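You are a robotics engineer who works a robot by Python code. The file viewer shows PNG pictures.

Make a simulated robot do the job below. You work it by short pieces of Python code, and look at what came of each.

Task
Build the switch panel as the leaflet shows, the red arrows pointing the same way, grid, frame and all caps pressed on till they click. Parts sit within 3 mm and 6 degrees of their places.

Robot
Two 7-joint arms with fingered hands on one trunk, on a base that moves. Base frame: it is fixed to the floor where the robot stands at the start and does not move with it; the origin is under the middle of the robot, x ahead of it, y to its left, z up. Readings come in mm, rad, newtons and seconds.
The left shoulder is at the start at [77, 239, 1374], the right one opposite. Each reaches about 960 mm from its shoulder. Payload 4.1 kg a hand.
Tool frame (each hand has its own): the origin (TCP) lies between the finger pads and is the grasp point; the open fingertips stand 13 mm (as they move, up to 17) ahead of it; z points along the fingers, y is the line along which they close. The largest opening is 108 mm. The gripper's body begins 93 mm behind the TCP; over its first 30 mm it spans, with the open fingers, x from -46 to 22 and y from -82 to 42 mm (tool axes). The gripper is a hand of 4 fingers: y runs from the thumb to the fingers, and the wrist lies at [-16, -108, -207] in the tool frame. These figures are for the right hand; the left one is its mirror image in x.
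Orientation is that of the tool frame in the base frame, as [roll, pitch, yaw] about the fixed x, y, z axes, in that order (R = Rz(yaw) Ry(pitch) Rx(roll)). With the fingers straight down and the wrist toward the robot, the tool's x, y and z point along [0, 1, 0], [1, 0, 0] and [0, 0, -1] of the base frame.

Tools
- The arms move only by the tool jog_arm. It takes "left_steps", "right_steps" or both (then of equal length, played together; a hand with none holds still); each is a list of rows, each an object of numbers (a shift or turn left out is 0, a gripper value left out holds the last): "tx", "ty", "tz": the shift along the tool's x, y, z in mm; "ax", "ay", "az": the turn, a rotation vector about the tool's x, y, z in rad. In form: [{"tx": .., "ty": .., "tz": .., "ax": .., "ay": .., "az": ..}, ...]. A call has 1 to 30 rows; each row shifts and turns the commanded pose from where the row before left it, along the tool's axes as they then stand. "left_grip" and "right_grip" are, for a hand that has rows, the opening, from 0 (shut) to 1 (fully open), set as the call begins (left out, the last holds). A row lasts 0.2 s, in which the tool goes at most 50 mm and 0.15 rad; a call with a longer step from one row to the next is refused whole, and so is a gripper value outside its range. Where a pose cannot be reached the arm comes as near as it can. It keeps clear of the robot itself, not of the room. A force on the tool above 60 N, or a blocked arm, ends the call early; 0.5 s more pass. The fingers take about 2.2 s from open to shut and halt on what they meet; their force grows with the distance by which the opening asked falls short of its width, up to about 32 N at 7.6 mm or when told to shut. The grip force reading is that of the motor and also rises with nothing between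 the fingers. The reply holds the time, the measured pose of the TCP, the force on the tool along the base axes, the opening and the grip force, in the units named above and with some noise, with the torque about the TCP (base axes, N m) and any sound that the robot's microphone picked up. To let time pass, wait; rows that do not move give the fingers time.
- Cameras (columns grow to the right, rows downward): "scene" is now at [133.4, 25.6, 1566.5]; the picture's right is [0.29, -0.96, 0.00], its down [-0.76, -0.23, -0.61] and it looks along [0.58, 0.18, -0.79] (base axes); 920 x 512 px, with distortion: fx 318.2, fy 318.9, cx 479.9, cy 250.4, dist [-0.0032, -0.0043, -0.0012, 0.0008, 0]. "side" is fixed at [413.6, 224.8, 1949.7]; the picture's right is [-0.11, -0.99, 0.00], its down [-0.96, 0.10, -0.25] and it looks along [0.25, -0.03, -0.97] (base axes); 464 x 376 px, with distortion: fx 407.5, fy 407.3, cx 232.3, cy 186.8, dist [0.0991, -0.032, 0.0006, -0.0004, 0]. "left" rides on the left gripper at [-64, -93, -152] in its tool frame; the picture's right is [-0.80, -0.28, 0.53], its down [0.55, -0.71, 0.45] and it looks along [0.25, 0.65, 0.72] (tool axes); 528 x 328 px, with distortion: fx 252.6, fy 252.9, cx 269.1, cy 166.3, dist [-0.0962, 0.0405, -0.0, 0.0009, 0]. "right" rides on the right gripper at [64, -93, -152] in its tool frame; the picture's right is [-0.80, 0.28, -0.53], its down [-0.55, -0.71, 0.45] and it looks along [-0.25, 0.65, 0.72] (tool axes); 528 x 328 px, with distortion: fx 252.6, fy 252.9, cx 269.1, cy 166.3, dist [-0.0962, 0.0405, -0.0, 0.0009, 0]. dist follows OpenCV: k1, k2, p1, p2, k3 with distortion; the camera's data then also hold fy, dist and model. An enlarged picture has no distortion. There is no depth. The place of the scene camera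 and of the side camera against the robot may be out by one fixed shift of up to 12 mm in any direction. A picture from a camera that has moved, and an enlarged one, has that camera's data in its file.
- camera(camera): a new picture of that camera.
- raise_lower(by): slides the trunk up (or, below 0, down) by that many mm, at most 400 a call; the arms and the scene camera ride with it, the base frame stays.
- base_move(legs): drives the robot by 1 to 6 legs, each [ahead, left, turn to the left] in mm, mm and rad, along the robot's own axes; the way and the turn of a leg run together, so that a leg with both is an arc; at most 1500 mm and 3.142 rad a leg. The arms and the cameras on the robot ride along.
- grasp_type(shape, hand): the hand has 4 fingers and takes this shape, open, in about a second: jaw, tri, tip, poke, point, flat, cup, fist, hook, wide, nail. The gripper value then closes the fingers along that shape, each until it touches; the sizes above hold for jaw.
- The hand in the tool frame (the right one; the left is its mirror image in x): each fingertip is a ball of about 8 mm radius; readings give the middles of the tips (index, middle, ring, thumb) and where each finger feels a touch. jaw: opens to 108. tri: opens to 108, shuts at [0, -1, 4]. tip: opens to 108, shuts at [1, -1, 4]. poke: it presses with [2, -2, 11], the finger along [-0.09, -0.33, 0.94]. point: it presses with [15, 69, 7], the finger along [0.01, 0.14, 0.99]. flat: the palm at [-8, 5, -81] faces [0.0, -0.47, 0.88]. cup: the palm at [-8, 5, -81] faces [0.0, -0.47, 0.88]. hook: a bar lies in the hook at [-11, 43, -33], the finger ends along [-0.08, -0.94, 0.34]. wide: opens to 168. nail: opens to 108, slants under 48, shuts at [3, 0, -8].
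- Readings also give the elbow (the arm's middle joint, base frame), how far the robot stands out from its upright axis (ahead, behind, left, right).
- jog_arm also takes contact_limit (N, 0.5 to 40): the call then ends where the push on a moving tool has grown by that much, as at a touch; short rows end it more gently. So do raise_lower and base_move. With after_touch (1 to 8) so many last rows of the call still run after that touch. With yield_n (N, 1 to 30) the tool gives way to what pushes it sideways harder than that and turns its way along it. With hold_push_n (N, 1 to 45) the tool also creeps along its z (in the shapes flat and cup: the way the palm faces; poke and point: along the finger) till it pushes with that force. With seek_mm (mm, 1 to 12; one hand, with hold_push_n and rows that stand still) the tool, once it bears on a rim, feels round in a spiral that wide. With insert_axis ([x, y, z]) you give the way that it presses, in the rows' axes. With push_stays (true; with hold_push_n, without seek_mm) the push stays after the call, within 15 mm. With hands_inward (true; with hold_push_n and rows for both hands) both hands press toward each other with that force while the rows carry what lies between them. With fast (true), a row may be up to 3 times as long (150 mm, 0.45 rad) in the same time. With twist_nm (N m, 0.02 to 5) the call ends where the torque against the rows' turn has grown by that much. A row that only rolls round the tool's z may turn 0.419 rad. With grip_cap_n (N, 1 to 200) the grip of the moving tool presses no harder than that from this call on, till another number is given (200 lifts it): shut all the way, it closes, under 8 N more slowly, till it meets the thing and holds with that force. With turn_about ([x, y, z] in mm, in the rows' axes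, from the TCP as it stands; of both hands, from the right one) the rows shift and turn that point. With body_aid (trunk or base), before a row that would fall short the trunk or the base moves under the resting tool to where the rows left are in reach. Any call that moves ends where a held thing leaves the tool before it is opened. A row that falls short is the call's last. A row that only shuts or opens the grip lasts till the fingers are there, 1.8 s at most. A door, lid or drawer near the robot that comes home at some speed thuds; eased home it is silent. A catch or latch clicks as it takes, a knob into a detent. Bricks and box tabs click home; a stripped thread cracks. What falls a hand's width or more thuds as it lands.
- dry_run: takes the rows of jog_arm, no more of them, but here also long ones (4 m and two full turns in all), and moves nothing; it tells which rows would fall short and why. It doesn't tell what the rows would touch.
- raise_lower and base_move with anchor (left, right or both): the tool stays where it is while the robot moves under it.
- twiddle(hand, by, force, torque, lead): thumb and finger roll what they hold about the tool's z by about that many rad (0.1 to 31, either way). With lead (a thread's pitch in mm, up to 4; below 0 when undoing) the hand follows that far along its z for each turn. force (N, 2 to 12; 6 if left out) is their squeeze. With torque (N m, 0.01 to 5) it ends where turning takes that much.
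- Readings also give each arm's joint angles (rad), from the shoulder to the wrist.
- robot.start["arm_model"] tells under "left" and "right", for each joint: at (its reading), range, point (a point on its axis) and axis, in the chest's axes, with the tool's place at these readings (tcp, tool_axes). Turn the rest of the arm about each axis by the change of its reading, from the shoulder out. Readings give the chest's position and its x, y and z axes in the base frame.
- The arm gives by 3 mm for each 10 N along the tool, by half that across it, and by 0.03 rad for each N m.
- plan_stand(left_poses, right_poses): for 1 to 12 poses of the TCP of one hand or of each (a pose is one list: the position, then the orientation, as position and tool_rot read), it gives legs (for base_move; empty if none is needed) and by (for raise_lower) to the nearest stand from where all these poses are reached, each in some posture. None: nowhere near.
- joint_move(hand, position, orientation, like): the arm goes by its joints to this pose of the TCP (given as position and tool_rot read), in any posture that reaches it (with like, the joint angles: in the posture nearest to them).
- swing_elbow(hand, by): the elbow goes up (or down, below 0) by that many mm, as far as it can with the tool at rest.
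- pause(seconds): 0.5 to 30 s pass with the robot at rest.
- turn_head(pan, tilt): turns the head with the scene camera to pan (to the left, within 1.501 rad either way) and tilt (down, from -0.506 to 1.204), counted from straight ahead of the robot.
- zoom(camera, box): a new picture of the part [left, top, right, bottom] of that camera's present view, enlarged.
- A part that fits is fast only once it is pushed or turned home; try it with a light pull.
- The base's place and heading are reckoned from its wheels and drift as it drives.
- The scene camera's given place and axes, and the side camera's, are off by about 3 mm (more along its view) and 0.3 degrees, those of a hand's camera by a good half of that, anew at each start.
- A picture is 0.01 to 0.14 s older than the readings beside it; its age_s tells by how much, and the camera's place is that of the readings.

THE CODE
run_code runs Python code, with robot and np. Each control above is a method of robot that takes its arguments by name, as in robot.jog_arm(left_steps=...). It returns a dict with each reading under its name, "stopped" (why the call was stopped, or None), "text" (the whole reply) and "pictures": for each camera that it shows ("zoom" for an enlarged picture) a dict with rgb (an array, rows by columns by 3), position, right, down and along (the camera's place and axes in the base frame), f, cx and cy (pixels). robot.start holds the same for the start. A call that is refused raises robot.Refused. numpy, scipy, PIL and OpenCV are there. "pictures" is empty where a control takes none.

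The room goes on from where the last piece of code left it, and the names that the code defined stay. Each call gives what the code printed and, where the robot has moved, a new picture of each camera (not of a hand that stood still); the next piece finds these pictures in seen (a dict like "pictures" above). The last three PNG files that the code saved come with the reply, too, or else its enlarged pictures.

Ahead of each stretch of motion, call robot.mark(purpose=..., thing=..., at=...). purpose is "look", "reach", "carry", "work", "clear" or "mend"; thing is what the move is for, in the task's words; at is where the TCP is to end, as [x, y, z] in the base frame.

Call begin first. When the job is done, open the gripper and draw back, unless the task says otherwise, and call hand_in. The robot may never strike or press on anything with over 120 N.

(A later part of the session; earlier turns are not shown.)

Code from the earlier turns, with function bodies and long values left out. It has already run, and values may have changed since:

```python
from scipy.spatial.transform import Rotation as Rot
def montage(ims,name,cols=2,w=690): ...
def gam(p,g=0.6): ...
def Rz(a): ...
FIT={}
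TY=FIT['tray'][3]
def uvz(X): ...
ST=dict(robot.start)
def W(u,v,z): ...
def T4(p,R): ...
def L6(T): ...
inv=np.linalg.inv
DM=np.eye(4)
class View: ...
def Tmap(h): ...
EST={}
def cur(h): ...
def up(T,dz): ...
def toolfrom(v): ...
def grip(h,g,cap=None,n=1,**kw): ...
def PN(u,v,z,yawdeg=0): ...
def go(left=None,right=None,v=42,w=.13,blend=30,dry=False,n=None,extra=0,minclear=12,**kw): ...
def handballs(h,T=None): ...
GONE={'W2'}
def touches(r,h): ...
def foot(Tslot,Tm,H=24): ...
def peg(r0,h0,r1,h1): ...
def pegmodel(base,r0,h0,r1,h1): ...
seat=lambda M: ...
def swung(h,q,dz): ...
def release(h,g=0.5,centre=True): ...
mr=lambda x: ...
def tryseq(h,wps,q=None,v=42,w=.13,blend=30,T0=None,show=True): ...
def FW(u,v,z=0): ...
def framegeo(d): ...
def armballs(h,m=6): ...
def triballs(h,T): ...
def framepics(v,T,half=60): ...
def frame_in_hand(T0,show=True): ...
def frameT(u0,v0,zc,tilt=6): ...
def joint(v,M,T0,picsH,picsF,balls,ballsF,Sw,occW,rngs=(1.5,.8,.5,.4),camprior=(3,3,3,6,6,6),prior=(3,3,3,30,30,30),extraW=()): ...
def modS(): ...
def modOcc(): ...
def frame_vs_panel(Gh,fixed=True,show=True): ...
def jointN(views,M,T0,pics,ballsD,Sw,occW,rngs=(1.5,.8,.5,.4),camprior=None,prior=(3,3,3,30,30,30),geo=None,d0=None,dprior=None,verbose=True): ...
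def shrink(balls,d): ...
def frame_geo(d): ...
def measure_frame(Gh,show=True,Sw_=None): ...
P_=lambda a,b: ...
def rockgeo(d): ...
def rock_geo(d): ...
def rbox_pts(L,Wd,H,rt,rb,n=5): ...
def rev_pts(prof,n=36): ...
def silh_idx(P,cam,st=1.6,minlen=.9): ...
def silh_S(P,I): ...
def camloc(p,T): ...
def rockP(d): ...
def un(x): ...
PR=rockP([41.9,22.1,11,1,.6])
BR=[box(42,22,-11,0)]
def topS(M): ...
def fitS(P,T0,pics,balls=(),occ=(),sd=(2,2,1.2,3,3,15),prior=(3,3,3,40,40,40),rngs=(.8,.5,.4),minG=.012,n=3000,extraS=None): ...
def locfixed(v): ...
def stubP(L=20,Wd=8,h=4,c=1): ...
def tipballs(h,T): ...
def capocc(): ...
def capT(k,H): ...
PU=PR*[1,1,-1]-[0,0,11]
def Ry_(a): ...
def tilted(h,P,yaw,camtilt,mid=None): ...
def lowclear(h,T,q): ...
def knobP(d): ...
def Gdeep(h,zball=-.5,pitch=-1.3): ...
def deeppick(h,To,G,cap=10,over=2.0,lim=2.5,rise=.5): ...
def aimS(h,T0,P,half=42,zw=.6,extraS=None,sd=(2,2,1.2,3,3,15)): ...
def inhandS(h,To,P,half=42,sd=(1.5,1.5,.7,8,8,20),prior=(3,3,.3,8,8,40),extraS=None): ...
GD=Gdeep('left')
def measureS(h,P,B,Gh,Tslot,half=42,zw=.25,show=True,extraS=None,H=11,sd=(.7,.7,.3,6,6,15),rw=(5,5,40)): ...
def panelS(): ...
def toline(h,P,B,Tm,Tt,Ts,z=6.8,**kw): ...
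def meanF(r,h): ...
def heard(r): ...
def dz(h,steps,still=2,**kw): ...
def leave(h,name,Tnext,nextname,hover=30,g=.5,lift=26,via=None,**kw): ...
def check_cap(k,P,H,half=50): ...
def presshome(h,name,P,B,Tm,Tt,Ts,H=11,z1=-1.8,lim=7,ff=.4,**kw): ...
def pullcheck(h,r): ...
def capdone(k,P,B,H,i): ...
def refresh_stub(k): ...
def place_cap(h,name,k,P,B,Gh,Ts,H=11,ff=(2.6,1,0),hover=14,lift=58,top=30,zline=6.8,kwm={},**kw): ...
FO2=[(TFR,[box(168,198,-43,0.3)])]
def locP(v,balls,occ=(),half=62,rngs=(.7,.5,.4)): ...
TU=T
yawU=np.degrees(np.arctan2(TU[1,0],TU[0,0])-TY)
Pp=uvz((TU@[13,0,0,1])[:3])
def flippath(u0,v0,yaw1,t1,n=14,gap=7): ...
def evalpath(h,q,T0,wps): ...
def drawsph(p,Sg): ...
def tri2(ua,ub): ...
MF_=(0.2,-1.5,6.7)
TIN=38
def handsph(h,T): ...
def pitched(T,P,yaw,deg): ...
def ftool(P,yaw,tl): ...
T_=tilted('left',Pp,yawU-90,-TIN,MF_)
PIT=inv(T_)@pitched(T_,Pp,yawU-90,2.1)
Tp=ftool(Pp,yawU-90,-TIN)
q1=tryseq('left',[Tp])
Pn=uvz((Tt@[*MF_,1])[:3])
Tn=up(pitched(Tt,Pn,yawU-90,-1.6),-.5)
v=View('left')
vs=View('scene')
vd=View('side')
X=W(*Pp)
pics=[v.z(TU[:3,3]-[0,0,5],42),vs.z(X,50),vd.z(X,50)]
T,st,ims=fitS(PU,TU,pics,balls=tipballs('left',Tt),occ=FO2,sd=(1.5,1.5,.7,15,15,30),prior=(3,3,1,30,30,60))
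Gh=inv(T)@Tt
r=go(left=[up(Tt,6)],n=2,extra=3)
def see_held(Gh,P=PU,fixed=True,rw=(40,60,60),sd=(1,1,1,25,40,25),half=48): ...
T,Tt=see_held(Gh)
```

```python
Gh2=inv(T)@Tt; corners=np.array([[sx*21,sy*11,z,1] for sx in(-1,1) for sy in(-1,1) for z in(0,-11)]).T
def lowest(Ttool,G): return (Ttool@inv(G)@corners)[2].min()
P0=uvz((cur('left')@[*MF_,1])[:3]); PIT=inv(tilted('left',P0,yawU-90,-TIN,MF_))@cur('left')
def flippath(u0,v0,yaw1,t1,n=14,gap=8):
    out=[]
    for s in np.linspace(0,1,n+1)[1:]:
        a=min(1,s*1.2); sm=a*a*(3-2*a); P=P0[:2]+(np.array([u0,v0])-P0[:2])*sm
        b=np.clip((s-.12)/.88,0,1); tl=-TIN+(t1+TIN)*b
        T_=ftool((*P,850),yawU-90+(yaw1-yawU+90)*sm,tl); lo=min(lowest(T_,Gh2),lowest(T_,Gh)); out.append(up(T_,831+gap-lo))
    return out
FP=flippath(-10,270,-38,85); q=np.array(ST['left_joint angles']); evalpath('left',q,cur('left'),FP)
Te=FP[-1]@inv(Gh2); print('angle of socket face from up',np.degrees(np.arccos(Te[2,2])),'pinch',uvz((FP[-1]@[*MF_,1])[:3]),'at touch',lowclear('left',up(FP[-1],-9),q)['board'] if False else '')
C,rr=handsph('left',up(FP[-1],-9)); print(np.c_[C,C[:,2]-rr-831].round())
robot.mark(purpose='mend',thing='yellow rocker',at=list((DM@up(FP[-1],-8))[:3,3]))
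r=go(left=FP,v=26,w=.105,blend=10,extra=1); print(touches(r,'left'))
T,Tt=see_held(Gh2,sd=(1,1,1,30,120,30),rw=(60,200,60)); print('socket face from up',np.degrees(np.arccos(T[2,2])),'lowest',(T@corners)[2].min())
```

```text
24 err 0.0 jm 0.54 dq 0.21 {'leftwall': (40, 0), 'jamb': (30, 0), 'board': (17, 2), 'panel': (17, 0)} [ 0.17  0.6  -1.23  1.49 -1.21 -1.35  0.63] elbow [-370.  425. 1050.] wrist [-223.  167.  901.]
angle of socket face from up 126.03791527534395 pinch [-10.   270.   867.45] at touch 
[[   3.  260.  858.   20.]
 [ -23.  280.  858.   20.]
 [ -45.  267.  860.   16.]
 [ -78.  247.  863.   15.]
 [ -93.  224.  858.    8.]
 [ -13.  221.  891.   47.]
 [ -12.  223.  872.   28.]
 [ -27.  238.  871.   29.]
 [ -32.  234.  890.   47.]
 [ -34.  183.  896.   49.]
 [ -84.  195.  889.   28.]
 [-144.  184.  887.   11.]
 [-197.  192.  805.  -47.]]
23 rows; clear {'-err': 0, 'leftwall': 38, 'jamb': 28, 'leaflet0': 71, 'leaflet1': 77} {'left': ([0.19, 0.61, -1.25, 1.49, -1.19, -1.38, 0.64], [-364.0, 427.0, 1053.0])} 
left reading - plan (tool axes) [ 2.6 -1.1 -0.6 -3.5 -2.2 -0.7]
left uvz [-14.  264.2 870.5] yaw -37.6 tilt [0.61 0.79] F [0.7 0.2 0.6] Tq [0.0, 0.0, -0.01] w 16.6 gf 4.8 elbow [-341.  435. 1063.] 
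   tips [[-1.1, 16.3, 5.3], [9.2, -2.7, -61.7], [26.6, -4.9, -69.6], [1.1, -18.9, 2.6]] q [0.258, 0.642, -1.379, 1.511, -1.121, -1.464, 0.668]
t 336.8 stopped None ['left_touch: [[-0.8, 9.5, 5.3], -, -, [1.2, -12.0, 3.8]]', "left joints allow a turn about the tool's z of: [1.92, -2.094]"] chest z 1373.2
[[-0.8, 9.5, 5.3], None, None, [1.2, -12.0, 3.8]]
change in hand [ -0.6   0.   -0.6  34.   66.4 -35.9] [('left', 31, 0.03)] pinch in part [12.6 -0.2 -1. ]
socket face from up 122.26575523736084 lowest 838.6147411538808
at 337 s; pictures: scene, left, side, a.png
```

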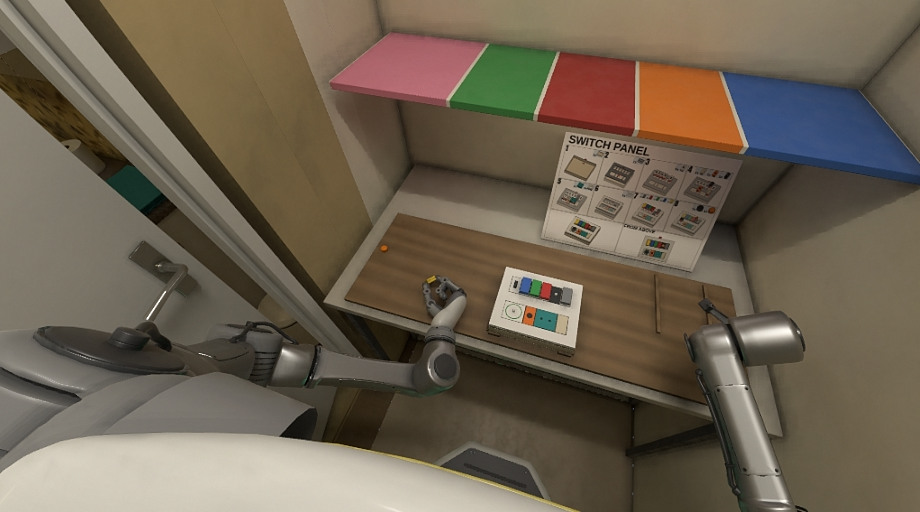

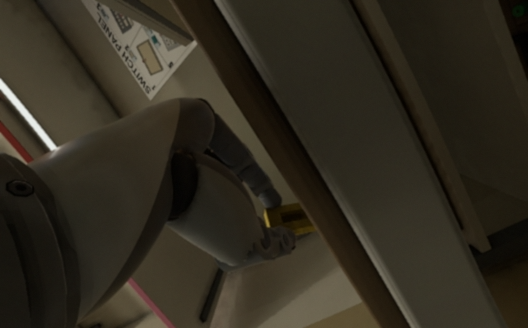

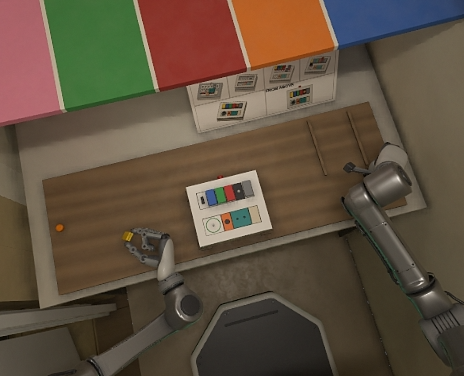

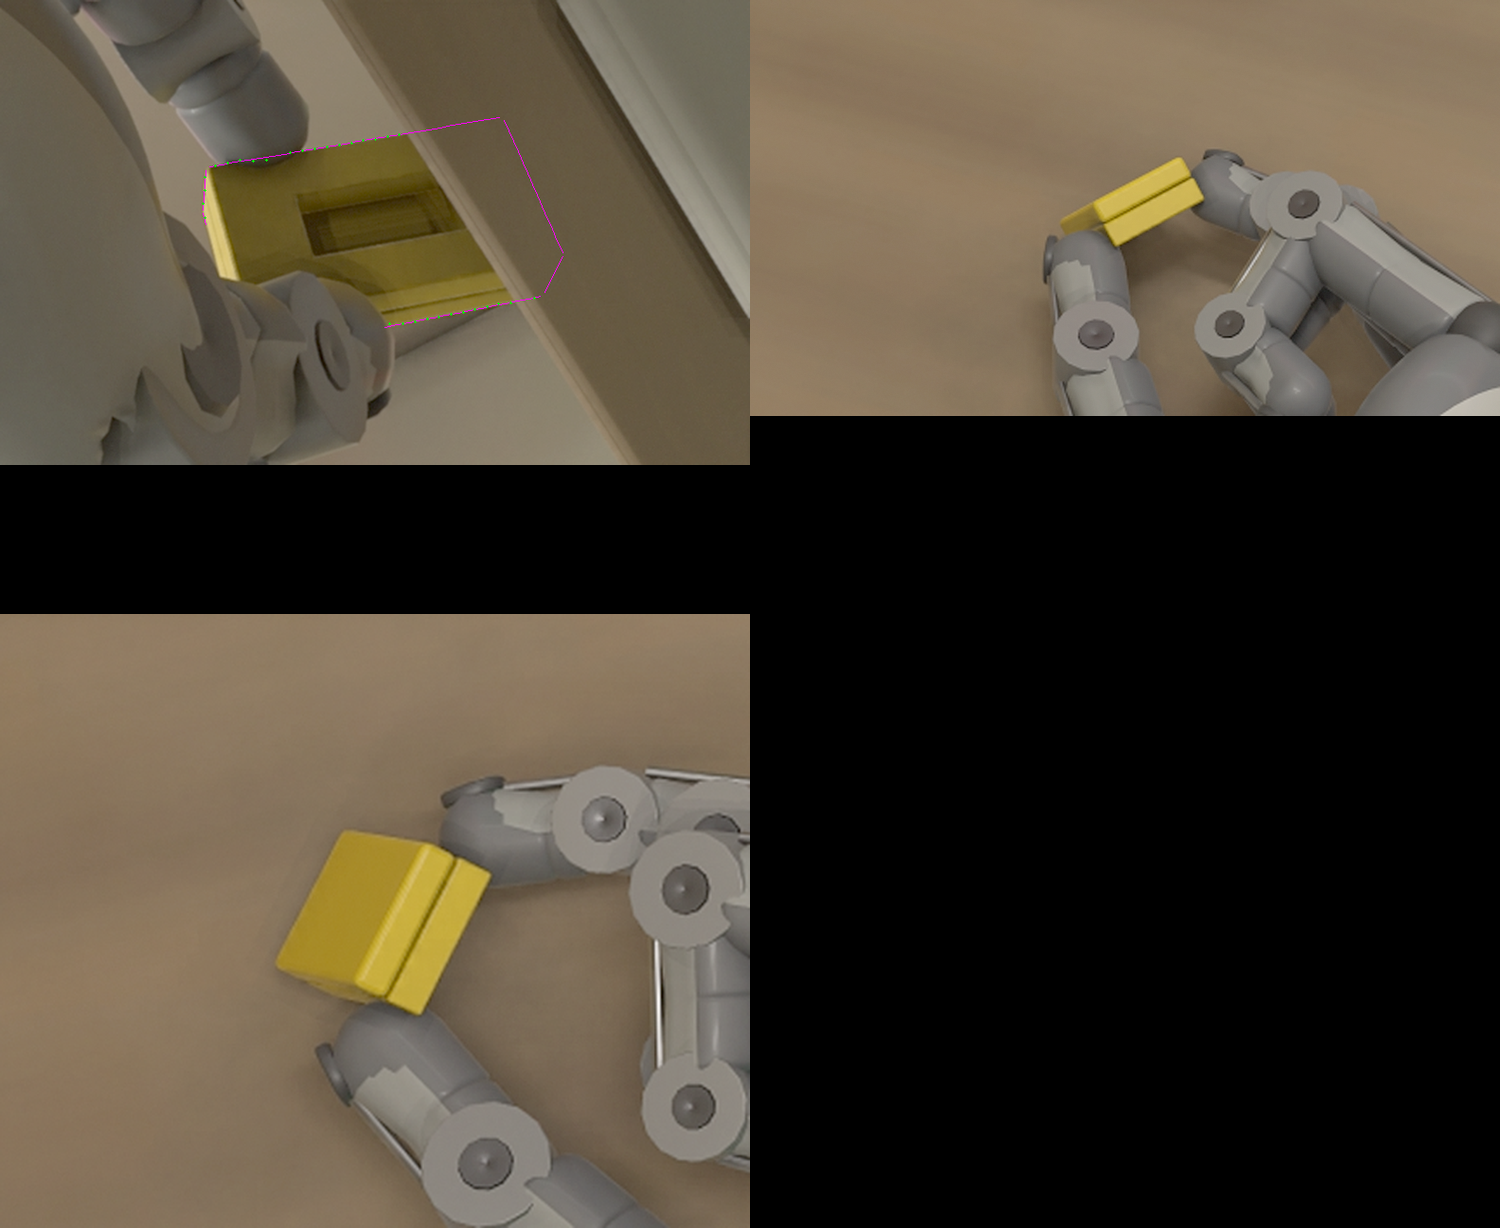

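```python
T0=cur('left')
r=go(left=[up(T0,-4),up(T0,-9.5)],v=2,blend=1,contact_limit=1.5); print(touches(r,'left'))
T,Tt=see_held(inv(T)@Tt,fixed=False,sd=(1,1,1,30,120,30),rw=(60,200,60)); ang=np.degrees(np.arccos(T[2,2])); print('socket face from up',ang,'lowest',(T@corners)[2].min())
if ang>113 and (T@corners)[2].min()<834:
    r=grip('left',.5,200); print(heard(r))
    vs=View('scene'); vd=View('side'); X=W(-10,270,838); montage([gam(vs.z(X,60),.6),gam(vd.z(X,60),.6)],'b.png',2,750)
```

```text
left uvz [-13.5 263.1 861.5] yaw -37.6 tilt [0.61 0.79] F [-0.6  0.5  0.7] Tq [0.03, 0.0, -0.04] w 17.4 gf 4.4 elbow [-338.  432. 1060.] 
   tips [[-1.3, 15.6, 4.9], [9.1, -3.5, -61.2], [26.5, -4.4, -69.5], [1.1, -18.9, 2.6]] q [0.257, 0.63, -1.379, 1.482, -1.124, -1.457, 0.684]
t 338.7 stopped stopped in row 7 (left hand): the force on the tool changed by as much as was asked; the commanded pose now lies on the row's line, as far along as the tool got ['left_touch: [[-1.0, 9.7, 4.6], -, -, [1.1, -12.3, 3.8]]', "left joints allow a turn about the tool's z of: [1.92, -2.094]", "stopped in row 7 (left hand): the force on the tool changed by as much as was asked; the commanded pose now lies on the row's line, as far along as the tool got"] chest z 1373.2
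[[-1.0, 9.7, 4.6], None, None, [1.1, -12.3, 3.8]]
change in hand [  0.4   0.1   0.2  38.  -46.3  18.6] [('left', 13, 0.03)] pinch in part [12.1 -0.5 -1.7]
socket face from up 124.89898241878818 lowest 832.2282912566187
left uvz [-13.4 263.4 861.3] yaw -37.6 tilt [0.61 0.79] F [ 0.1 -1.   0.5] Tq [-0.02, -0.03, 0.01] w 55.2 gf 0.1 elbow [-338.  432. 1060.] 
   tips [[0.6, 34.5, 4.3], [8.7, -4.0, -50.7], [27.2, -6.8, -60.2], [2.9, -35.6, 3.4]] q [0.257, 0.63, -1.379, 1.482, -1.124, -1.457, 0.684]
t 340.4 stopped None ['left_mean force: [-0.05, -0.14, 0.2]', 'right_mean force: [0.18, -0.04, 0.02]', "left joints allow a turn about the tool's z of: [1.92, -2.094]"] chest z 1373.2
[]
at 340 s; pictures: scene, left, side, a.png, b.png
```

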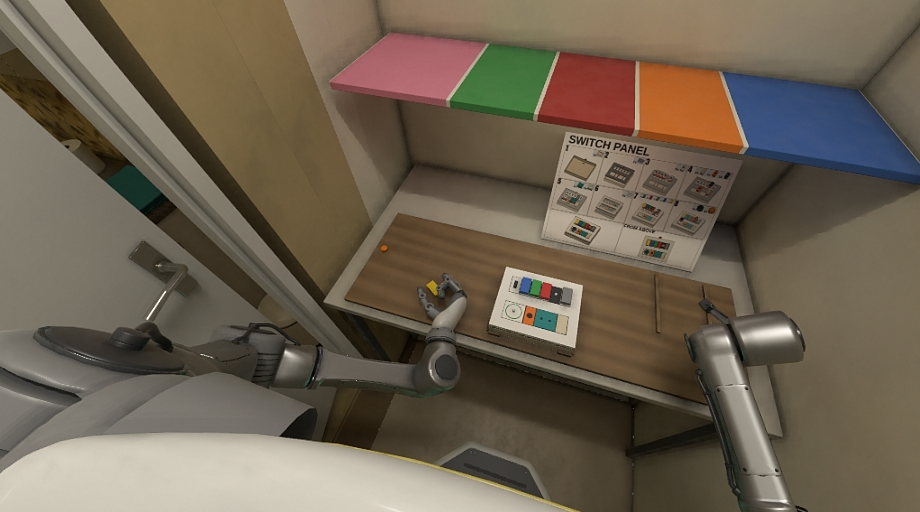

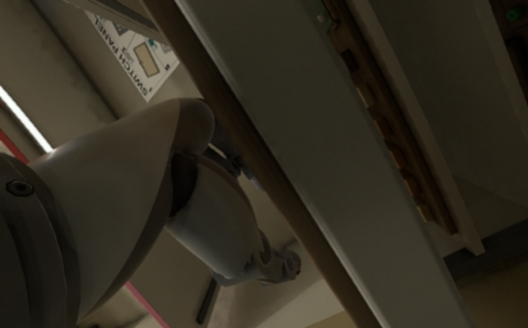

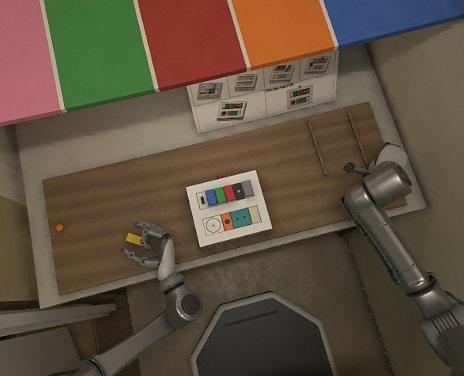

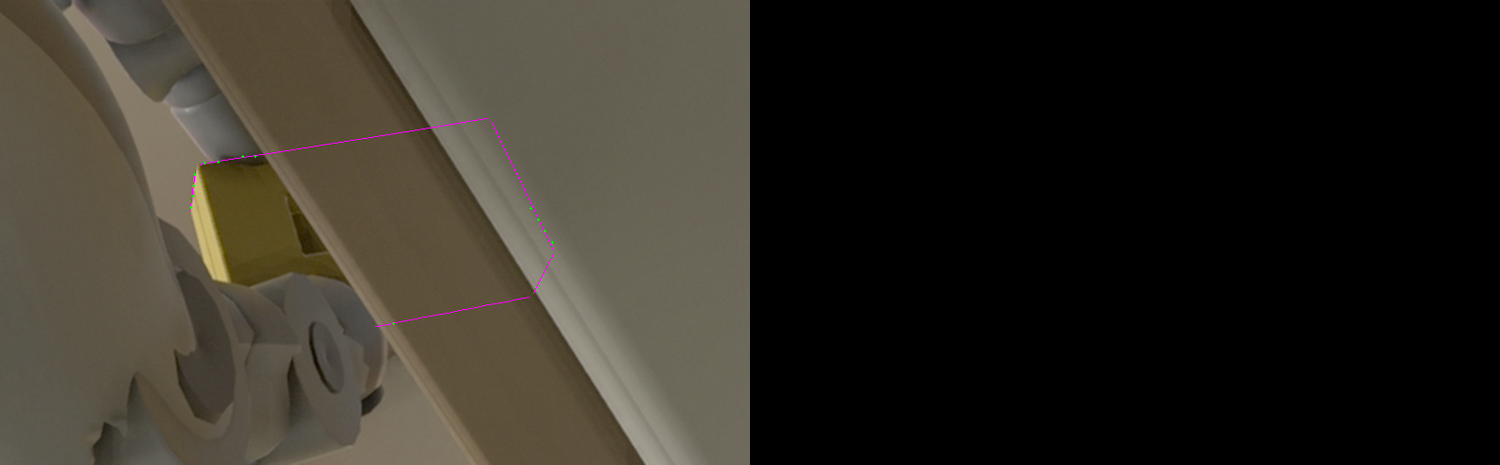

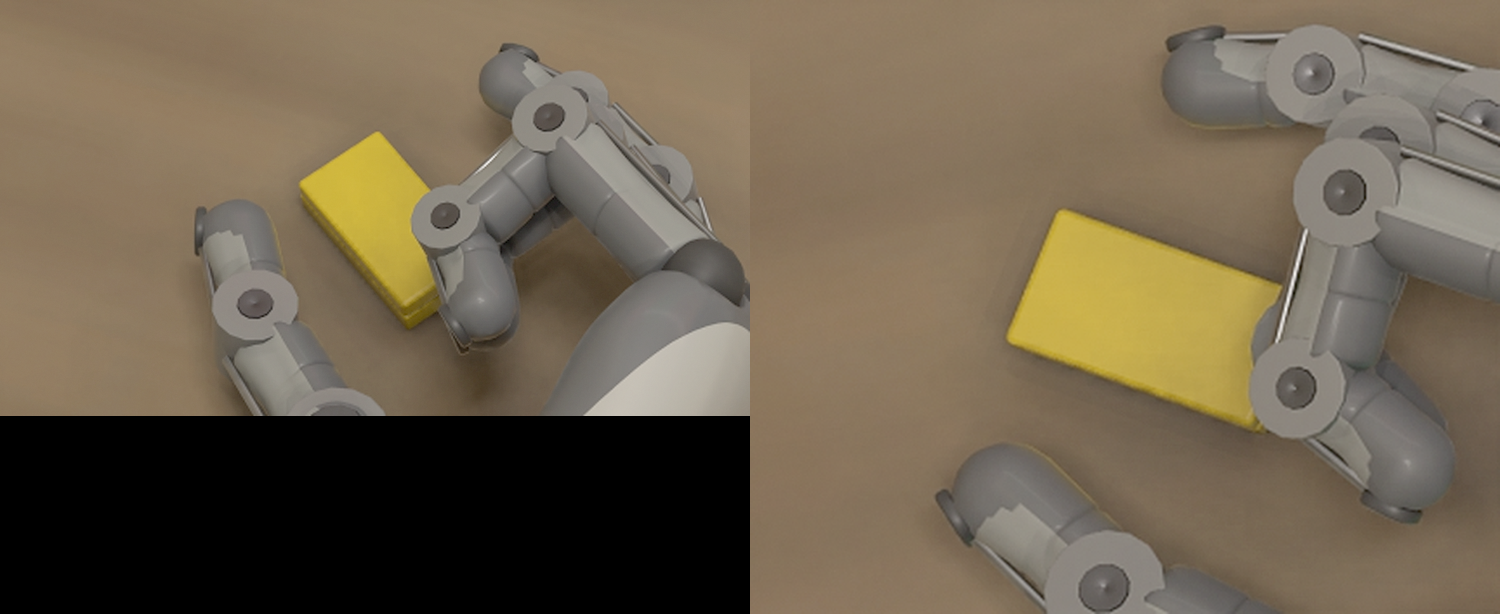

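```python
vs=View('scene'); vd=View('side'); locfixed(vs); locfixed(vd); Tt=Tmap('left'); EST.pop('left',None)
C,rr=handsph('left',Tt); hb=[(W(*c),r_+2) for c,r_ in zip(C,rr)]
T0=PN(-14,264,842,54); T,st,im=fitS(PR,T0,[vs.z(T0[:3,3],50),vd.z(T0[:3,3],50)],balls=hb,sd=(3,3,.01,.1,.1,70),prior=(8,8,.01,.1,.1,200),n=6000); montage(im,'a.png',2,700)
FIT['yellow'][:3]=T[:3,3]; FIT['yellow'][3]=np.arctan2(T[1,0],T[0,0]); yy=np.degrees(FIT['yellow'][3]-TY); print(uvz(T[:3,3]),yy,st)
Ty=T.copy(); Th=up(Ty@GD,30); Pc=uvz((cur('left')@[*MF_,1])[:3]); Pe=uvz((Th@[*MF_,1])[:3])
wps=[tilted('left',(Pc[0],Pc[1],874),-38,72,MF_),tilted('left',(Pe[0],Pe[1],882),-22,45,MF_),tilted('left',(Pe[0],Pe[1],882),20,16,MF_),Th]
evalpath('left',np.array(ST['left_joint angles']),cur('left'),wps)
go(left=wps,v=25,w=.12,blend=[40,60,60],dry=True);
```

```text
scene [-0.   0.9 -0.8  1.  -0.3 -0.1] (562, 0.06, 0.98)
side [-0.3  0.2 -1.1  0.5  0.  -1.5] (520, 0.05, 0.99)
[-13.45 264.97 842.  ] 56.15104213500107 [('scene', 26, 0.05), ('side', 39, 0.06)]
26 err 0.0 jm 0.33 dq 0.09 {'board': (15, 2), 'panel': (51, 9)} [ 0.05  0.09 -0.38  1.79 -0.56 -1.68  1.33] elbow [-397.  258.  994.] wrist [ -84.  178. 1080.]
22 rows; clear {'-err': 0} {'left': ([0.06, 0.13, -0.41, 1.8, -0.53, -1.7, 1.36], [-394.0, 270.0, 995.0])}
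at 340 s; pictures: scene, side, a.png
```

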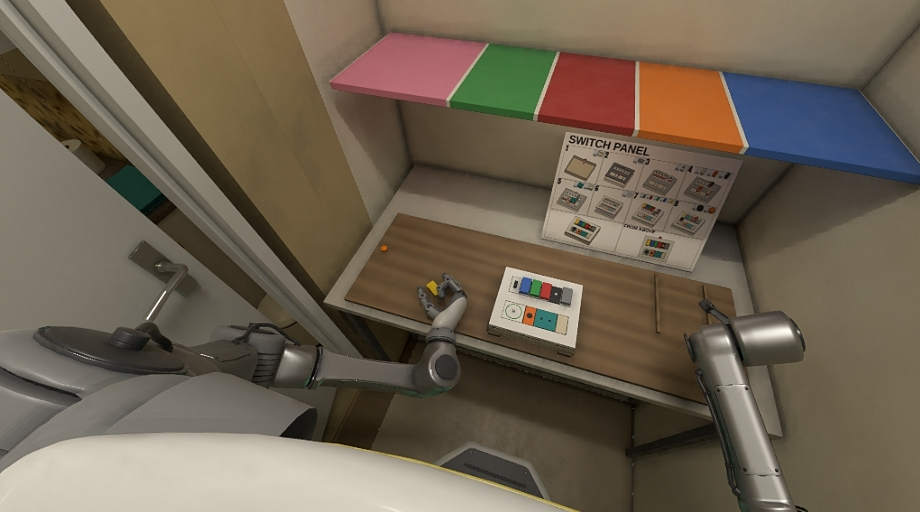

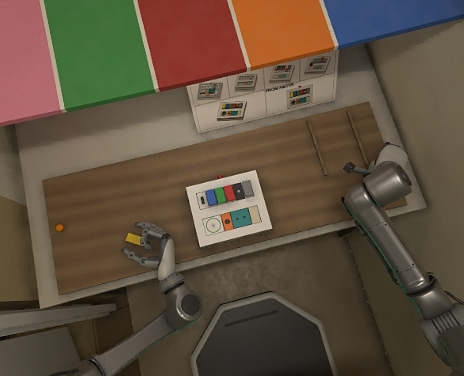

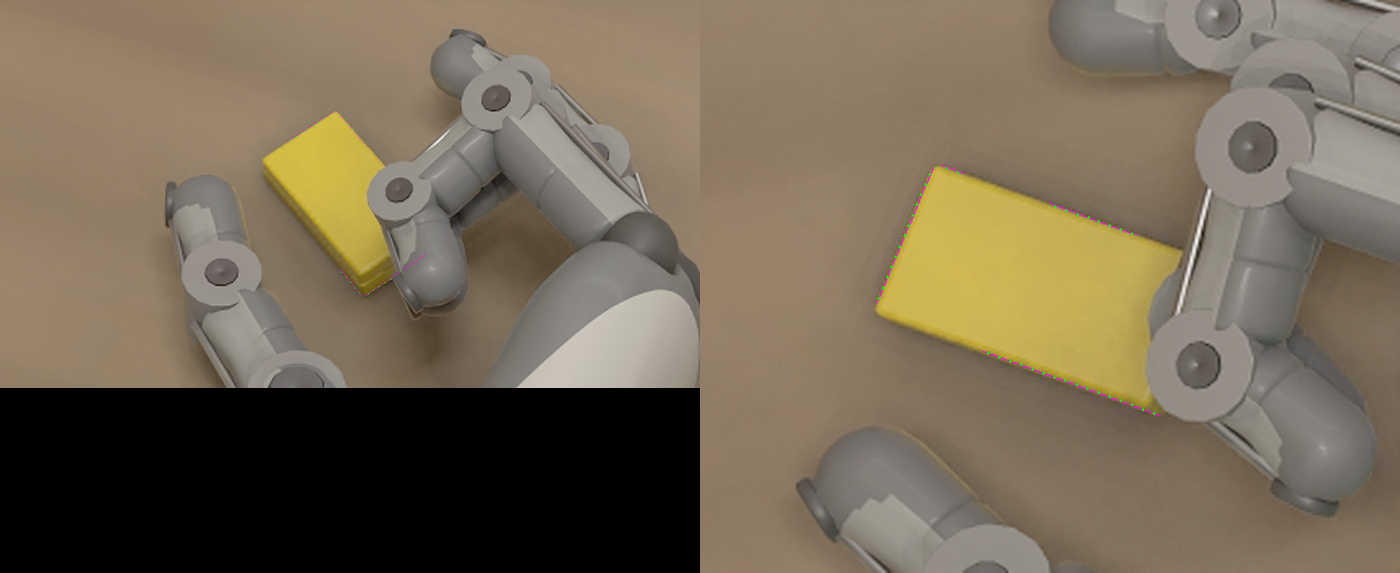

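```python
robot.mark(purpose='reach',thing='yellow rocker',at=list((DM@Ty@GD)[:3,3]))
r=go(left=wps,v=25,w=.12,blend=[40,60,60],extra=1)
assert not r['stopped']
refresh_stub(1)
To=aimS('left',Ty,PR,zw=.3)
```

```text
22 rows; clear {'-err': 0} {'left': ([0.06, 0.13, -0.41, 1.8, -0.53, -1.7, 1.36], [-394.0, 270.0, 995.0])} 
left reading - plan (tool axes) [ 0.5 -0.4  0.8 -2.9  1.2 -6. ]
left uvz [-12.  265.9 874.4] yaw 59.1 tilt [0.01 0.02] F [-0.3 -0.4  0. ] Tq [0.0, -0.01, 0.02] w 55.4 gf 0.0 elbow [-385.  312. 1003.] 
   tips [[0.6, 34.5, 4.3], [8.7, -4.0, -50.7], [27.2, -6.8, -60.2], [2.9, -35.6, 3.4]] q [0.087, 0.237, -0.522, 1.826, -0.431, -1.763, 1.489]
t 345.3 stopped None ["left joints allow a turn about the tool's z of: [6.109, -0.698]"] chest z 1373.5
scene [ 1.4  0.3 -1.  -0.  -1.9 -0.3] (529, 0.05, 0.98)
side [-0.1  0.1 -1.   0.4 -0.2 -1.6] (505, 0.07, 0.99)
stub 1 [-0.14  0.09  0.01 -0.09  0.03 -1.54] [('scene', 34, 0.13), ('side', 34, 0.06)]
seen - map [ 0.55 -0.82  0.47 -0.21 -0.28  4.63] [('left', 65, 0.04)] cam-reading [-2.4  1.  -1.2 -0.9 -0.2 -0.5]
at 345 s; pictures: scene, left, side, c.png
```

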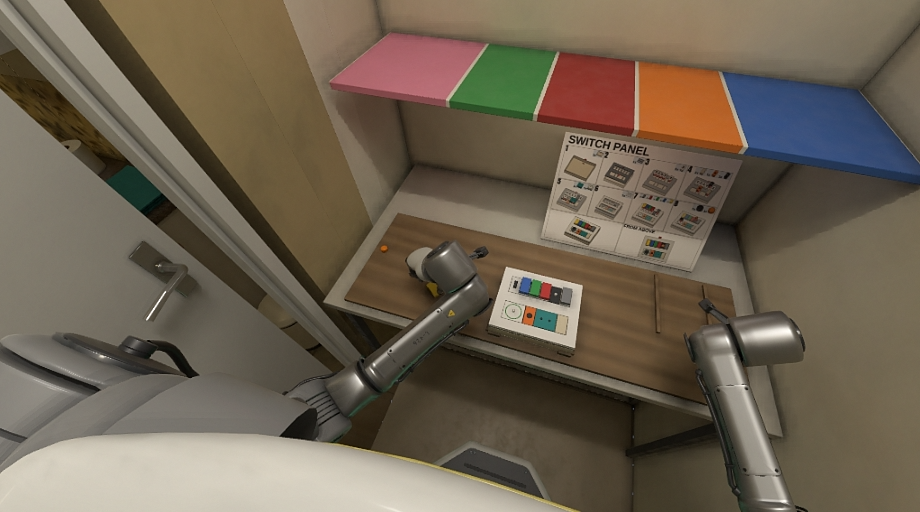

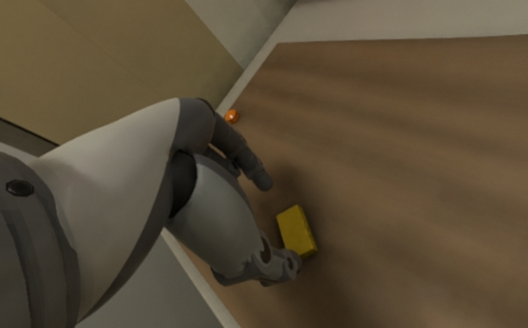

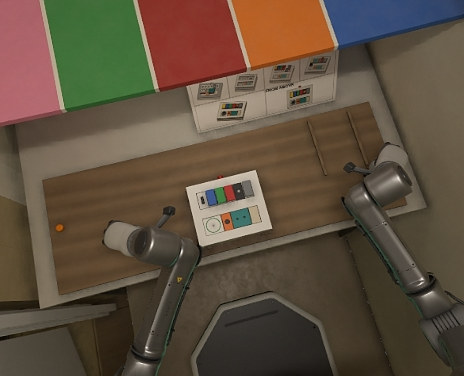

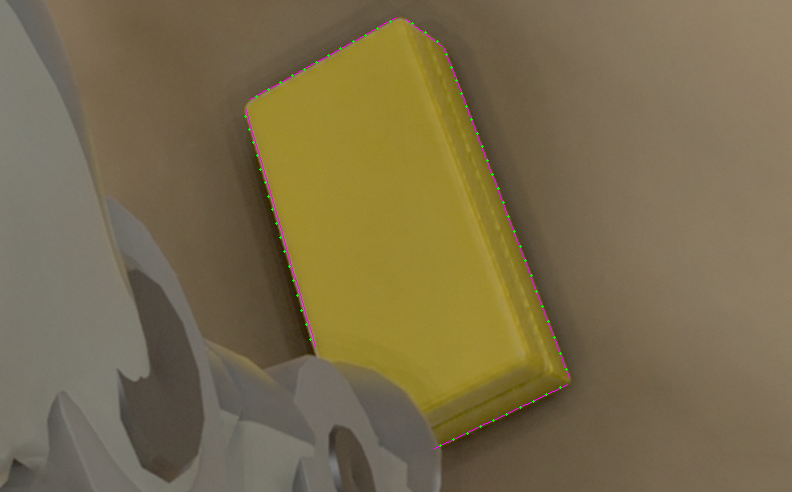

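```python
r=deeppick('left',To,GD,rise=.2); print(touches(r,'left'))
Gh=inhandS('left',To,PR)
```

```text
left uvz [-10.6 267.1 846.1] yaw 58.9 tilt [0.01 0.02] F [-0.1 -0.5 -0.7] Tq [0.01, 0.01, 0.01] w 55.5 gf 0.0 elbow [-391.  310. 1001.] 
   tips [[0.6, 34.5, 4.3], [8.7, -4.0, -50.7], [27.2, -6.8, -60.2], [2.9, -35.6, 3.4]] q [0.066, 0.232, -0.524, 1.761, -0.435, -1.686, 1.524]
t 347.4 stopped stopped in row 6 (left hand): the force on the tool changed by as much as was asked; the commanded pose now lies on the row's line, as far along as the tool got ["left joints allow a turn about the tool's z of: [2.269, -0.873]", "stopped in row 6 (left hand): the force on the tool changed by as much as was asked; the commanded pose now lies on the row's line, as far along as the tool got"] chest z 1373.5
touched 846.1 None
left uvz [-10.6 267.2 846.2] yaw 58.9 tilt [0.01 0.02] F [ 0.5 -0.3  0.1] Tq [-0.02, -0.03, 0.03] w 38.1 gf 9.7 elbow [-391.  310. 1001.] 
   tips [[-0.8, 25.6, 4.4], [8.7, -3.6, -55.4], [27.5, -6.6, -62.1], [1.7, -27.4, 3.0]] q [0.066, 0.232, -0.524, 1.761, -0.435, -1.684, 1.524]
t 348.9 stopped None ['left_touch: [[0.1, 19.9, 3.9], -, -, [2.2, -21.0, 2.6]]', "left joints allow a turn about the tool's z of: [2.269, -0.873]"] chest z 1373.5
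[[0.1, 19.9, 3.9], None, None, [2.2, -21.0, 2.6]]
moved by the grip [ 0.8 -0.   0.3 -3.   9.2 11.5] part in tool [ 0.54 -0.95  4.2 ] [('left', 53, 0.06)]
at 349 s; pictures: scene, left, side, b.png
```

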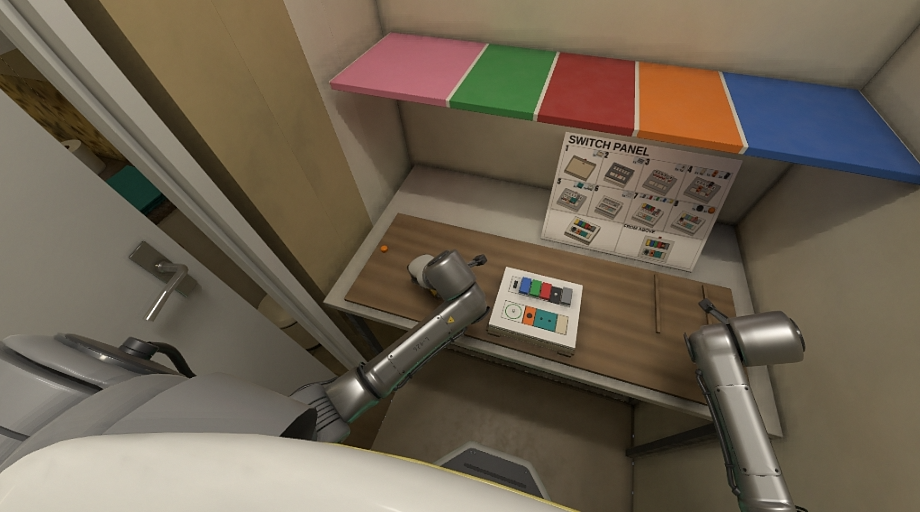

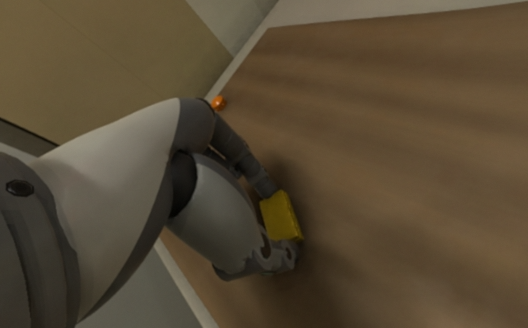

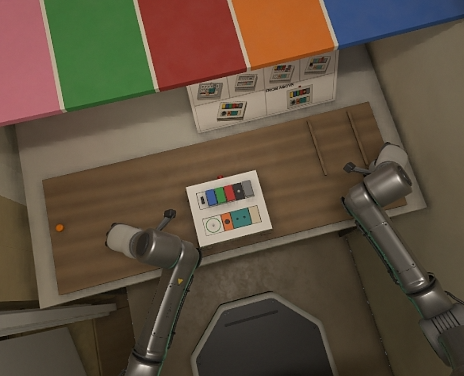

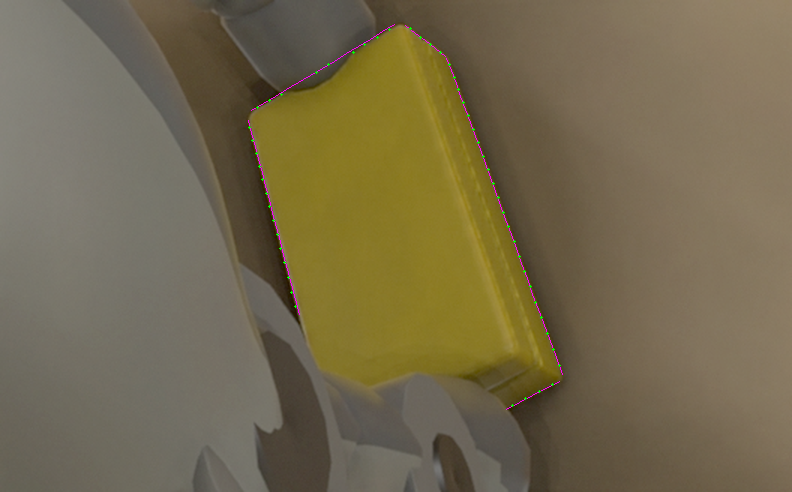

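```python
Ts=capT(1,11.5); GONE.add('yellow')
Tm,Tt,v=place_cap('left','yellow rocker',1,PR,BR,Gh,Ts,ff=(1.2,1,0),lift=62,top=28,hover=14,v=32,w=.11); Gh=inv(Tm)@Tt
```

```text
13 rows; clear {'-err': 0} {'left': ([0.28, 0.24, -0.8, 1.84, -0.18, -1.44, 0.95], [-315.0, 296.0, 1018.0])} 
left reading - plan (tool axes) [ 0.4 -2.2  0.6  0.3 -1.6  3.6]
left uvz [ 35.7  63.5 903.5] yaw 1.7 tilt [ 0.03 -0.  ] F [-1.   0.9  0.5] Tq [0.01, 0.01, -0.01] w 36.9 gf 9.8 elbow [-313.  309. 1020.] 
   tips [[0.2, 24.5, 4.5], [9.5, -1.6, -62.7], [27.2, -4.2, -70.7], [1.2, -28.0, 2.8]] q [0.288, 0.262, -0.831, 1.859, -0.166, -1.45, 0.983]
t 352.9 stopped None ['left_touch: [[0.1, 19.9, 3.2], -, -, [1.8, -22.7, 2.8]]', "left joints allow a turn about the tool's z of: [4.712, -0.873]"] chest z 1373.4
[[0.1, 19.9, 3.2], None, None, [1.8, -22.7, 2.8]]
left located [-0.8 -0.1  0.2  2.2  1.7 -1.8] (632, 0.09, 0.9)
part vs place [ 0.66  0.38 13.76 -4.46  6.46 -3.85] foot [0.59 0.33 2.76] [('left', 54, 0.03)] change in hand [ 0.  -0.1 -0.3 -0.4  4.4 -1.8] cam-reading [-0.9  1.6 -0.7  1.9 -2.4 -1.7]
left reading - plan (tool axes) [ 0.1 -2.4  0.7 -1.3 -1.   6.4]
left uvz [ 34.2  62.3 896.6] yaw 1.7 tilt [0.04 0.  ] F [-0.2 -0.4 -0.1] Tq [-0.01, -0.01, -0.01] w 36.9 gf 9.9 elbow [-312.  309. 1023.] 
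   tips [[0.2, 24.5, 4.5], [9.5, -1.6, -62.7], [27.2, -4.2, -70.7], [1.2, -28.0, 2.8]] q [0.284, 0.272, -0.85, 1.843, -0.178, -1.429, 1.005]
t 355.2 stopped None ['left_touch: [[-0.3, 20.6, 3.6], -, -, [1.8, -22.0, 3.5]]', "left joints allow a turn about the tool's z of: [4.712, -0.873]"] chest z 1373.9
left located [ 0.7 -1.1  0.6  1.   0.6 -1. ] (640, 0.1, 0.87)
part vs place [-0.45 -0.04  6.59  0.09 -0.94 -4.33] foot [-0.44 -0.04 -4.41] [('left', 52, 0.03)] change in hand [ 0.1  0.1 -0.2  0.7  0.5 -0.6] cam-reading [-0.2  1.8 -0.6 -0.2  0.2 -2.7]
at 355 s; pictures: scene, left, side, a.png
```

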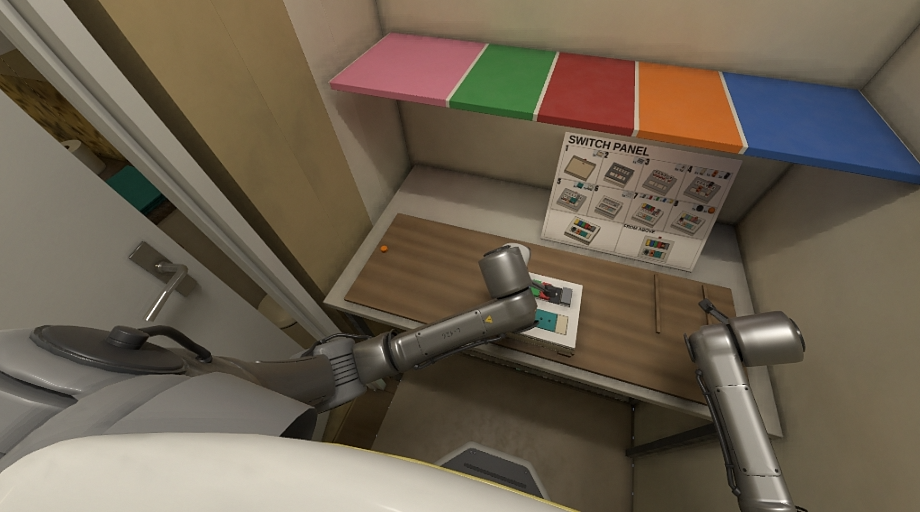

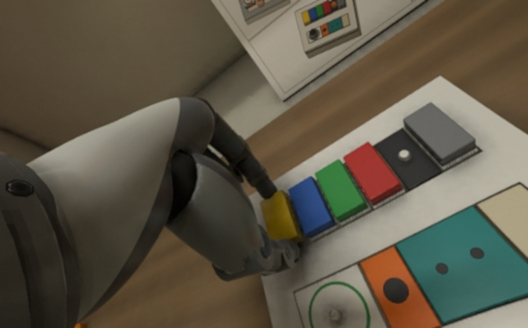

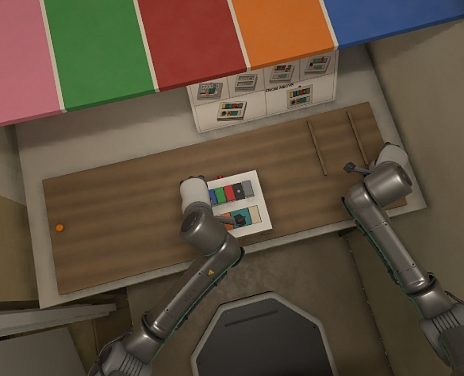

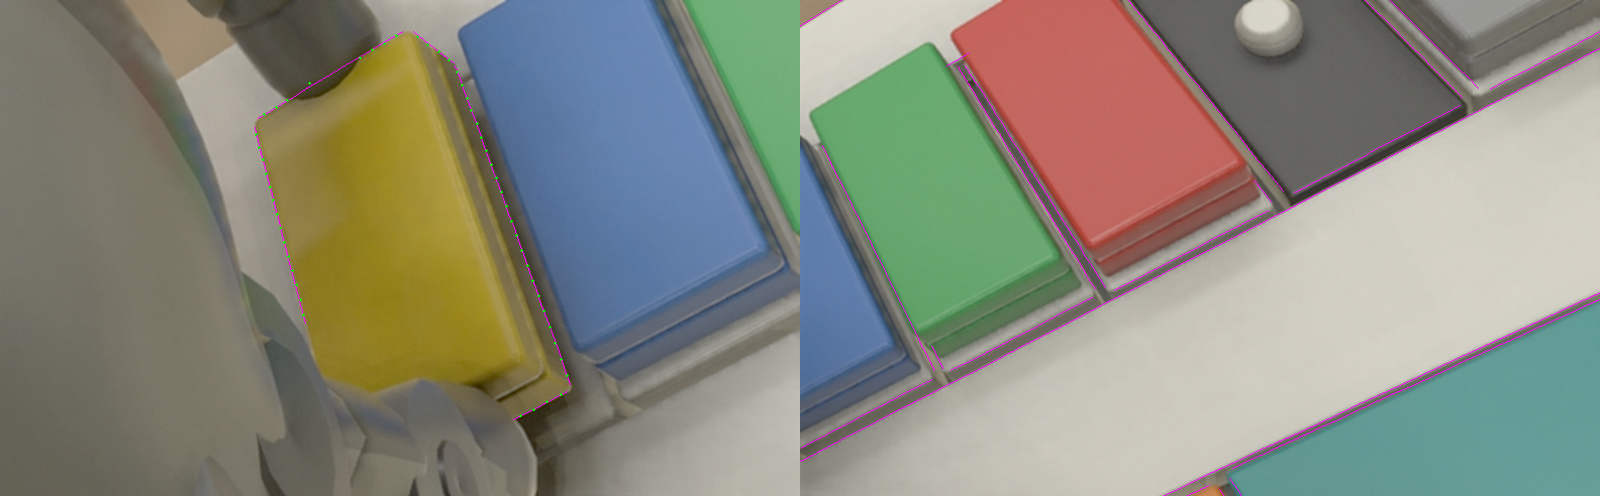

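```python
def pullcheck(h,r):
    F=r[h+'_wrist_force'][2]; d=max(F,0)*.55+2.4
    return dz(h,[-d/2,-d/2],still=3)
r=presshome('left','yellow rocker',PR,BR,Tm,Tt,Ts,ff=.3)
if heard(r): r=pullcheck('left',r)
Tm,Tt,v=measureS('left',PR,BR,Gh,Ts,sd=(.7,.7,1,20,15,15),rw=(15,10,40),zw=.5)
vs=View('scene'); vd=View('side'); vr=View('right')
montage([gam(vs.z(W(68,450,838),35),.6),gam(vd.z(W(68,450,838),35),.6),gam(vr.z(W(1,-406,840),35),.45),gam(v.z(W(36,-37.5,877),18),.6),gam(v.z(W(-36,50,878),18),.6)],'b.png',3,530)
```

```text
left reading - plan (tool axes) [ 0.3 -1.4 -2.3  1.2  0.8  0.7]
left uvz [ 35.3  62.4 891.2] yaw 1.8 tilt [0.03 0.  ] F [-1.4  0.8  5.2] Tq [-0.01, 0.08, 0.02] w 37.0 gf 9.9 elbow [-315.  311. 1020.] 
   tips [[0.2, 24.5, 4.5], [9.5, -1.6, -62.7], [27.2, -4.2, -70.7], [1.2, -28.0, 2.8]] q [0.284, 0.269, -0.85, 1.822, -0.18, -1.408, 1.009]
t 356.9 stopped None ['left_touch: [[0.3, 20.3, 4.7], -, -, [1.6, -23.6, 3.8]]', "left joints allow a turn about the tool's z of: [4.712, -0.873]", 'heard: snap'] chest z 1373.8
went down 5.4 of 6.6 ['heard: snap'] [[0.3, 20.3, 4.7], None, None, [1.6, -23.6, 3.8]]
z 892.8 F [-1.67 -0.76 -2.31] w 36.3 [[0.0, 19.9, 4.0], None, None, [2.0, -22.9, 2.5]] [] None
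left located [-1.   0.6 -0.2 -0.3 -0.3 -1.7] (586, 0.09, 0.91)
part vs place [  0.93   0.35   0.39   0.2    6.44 -14.52] foot [  0.86   0.36 -10.61] [('left', 48, 0.08)] change in hand [ -0.3   0.4  -1.2   0.1   7.3 -10.6] cam-reading [-0.8  0.6  0.5 -1.1 -0.8 -1.1]
at 358 s; pictures: scene, left, side, a.png, b.png
```

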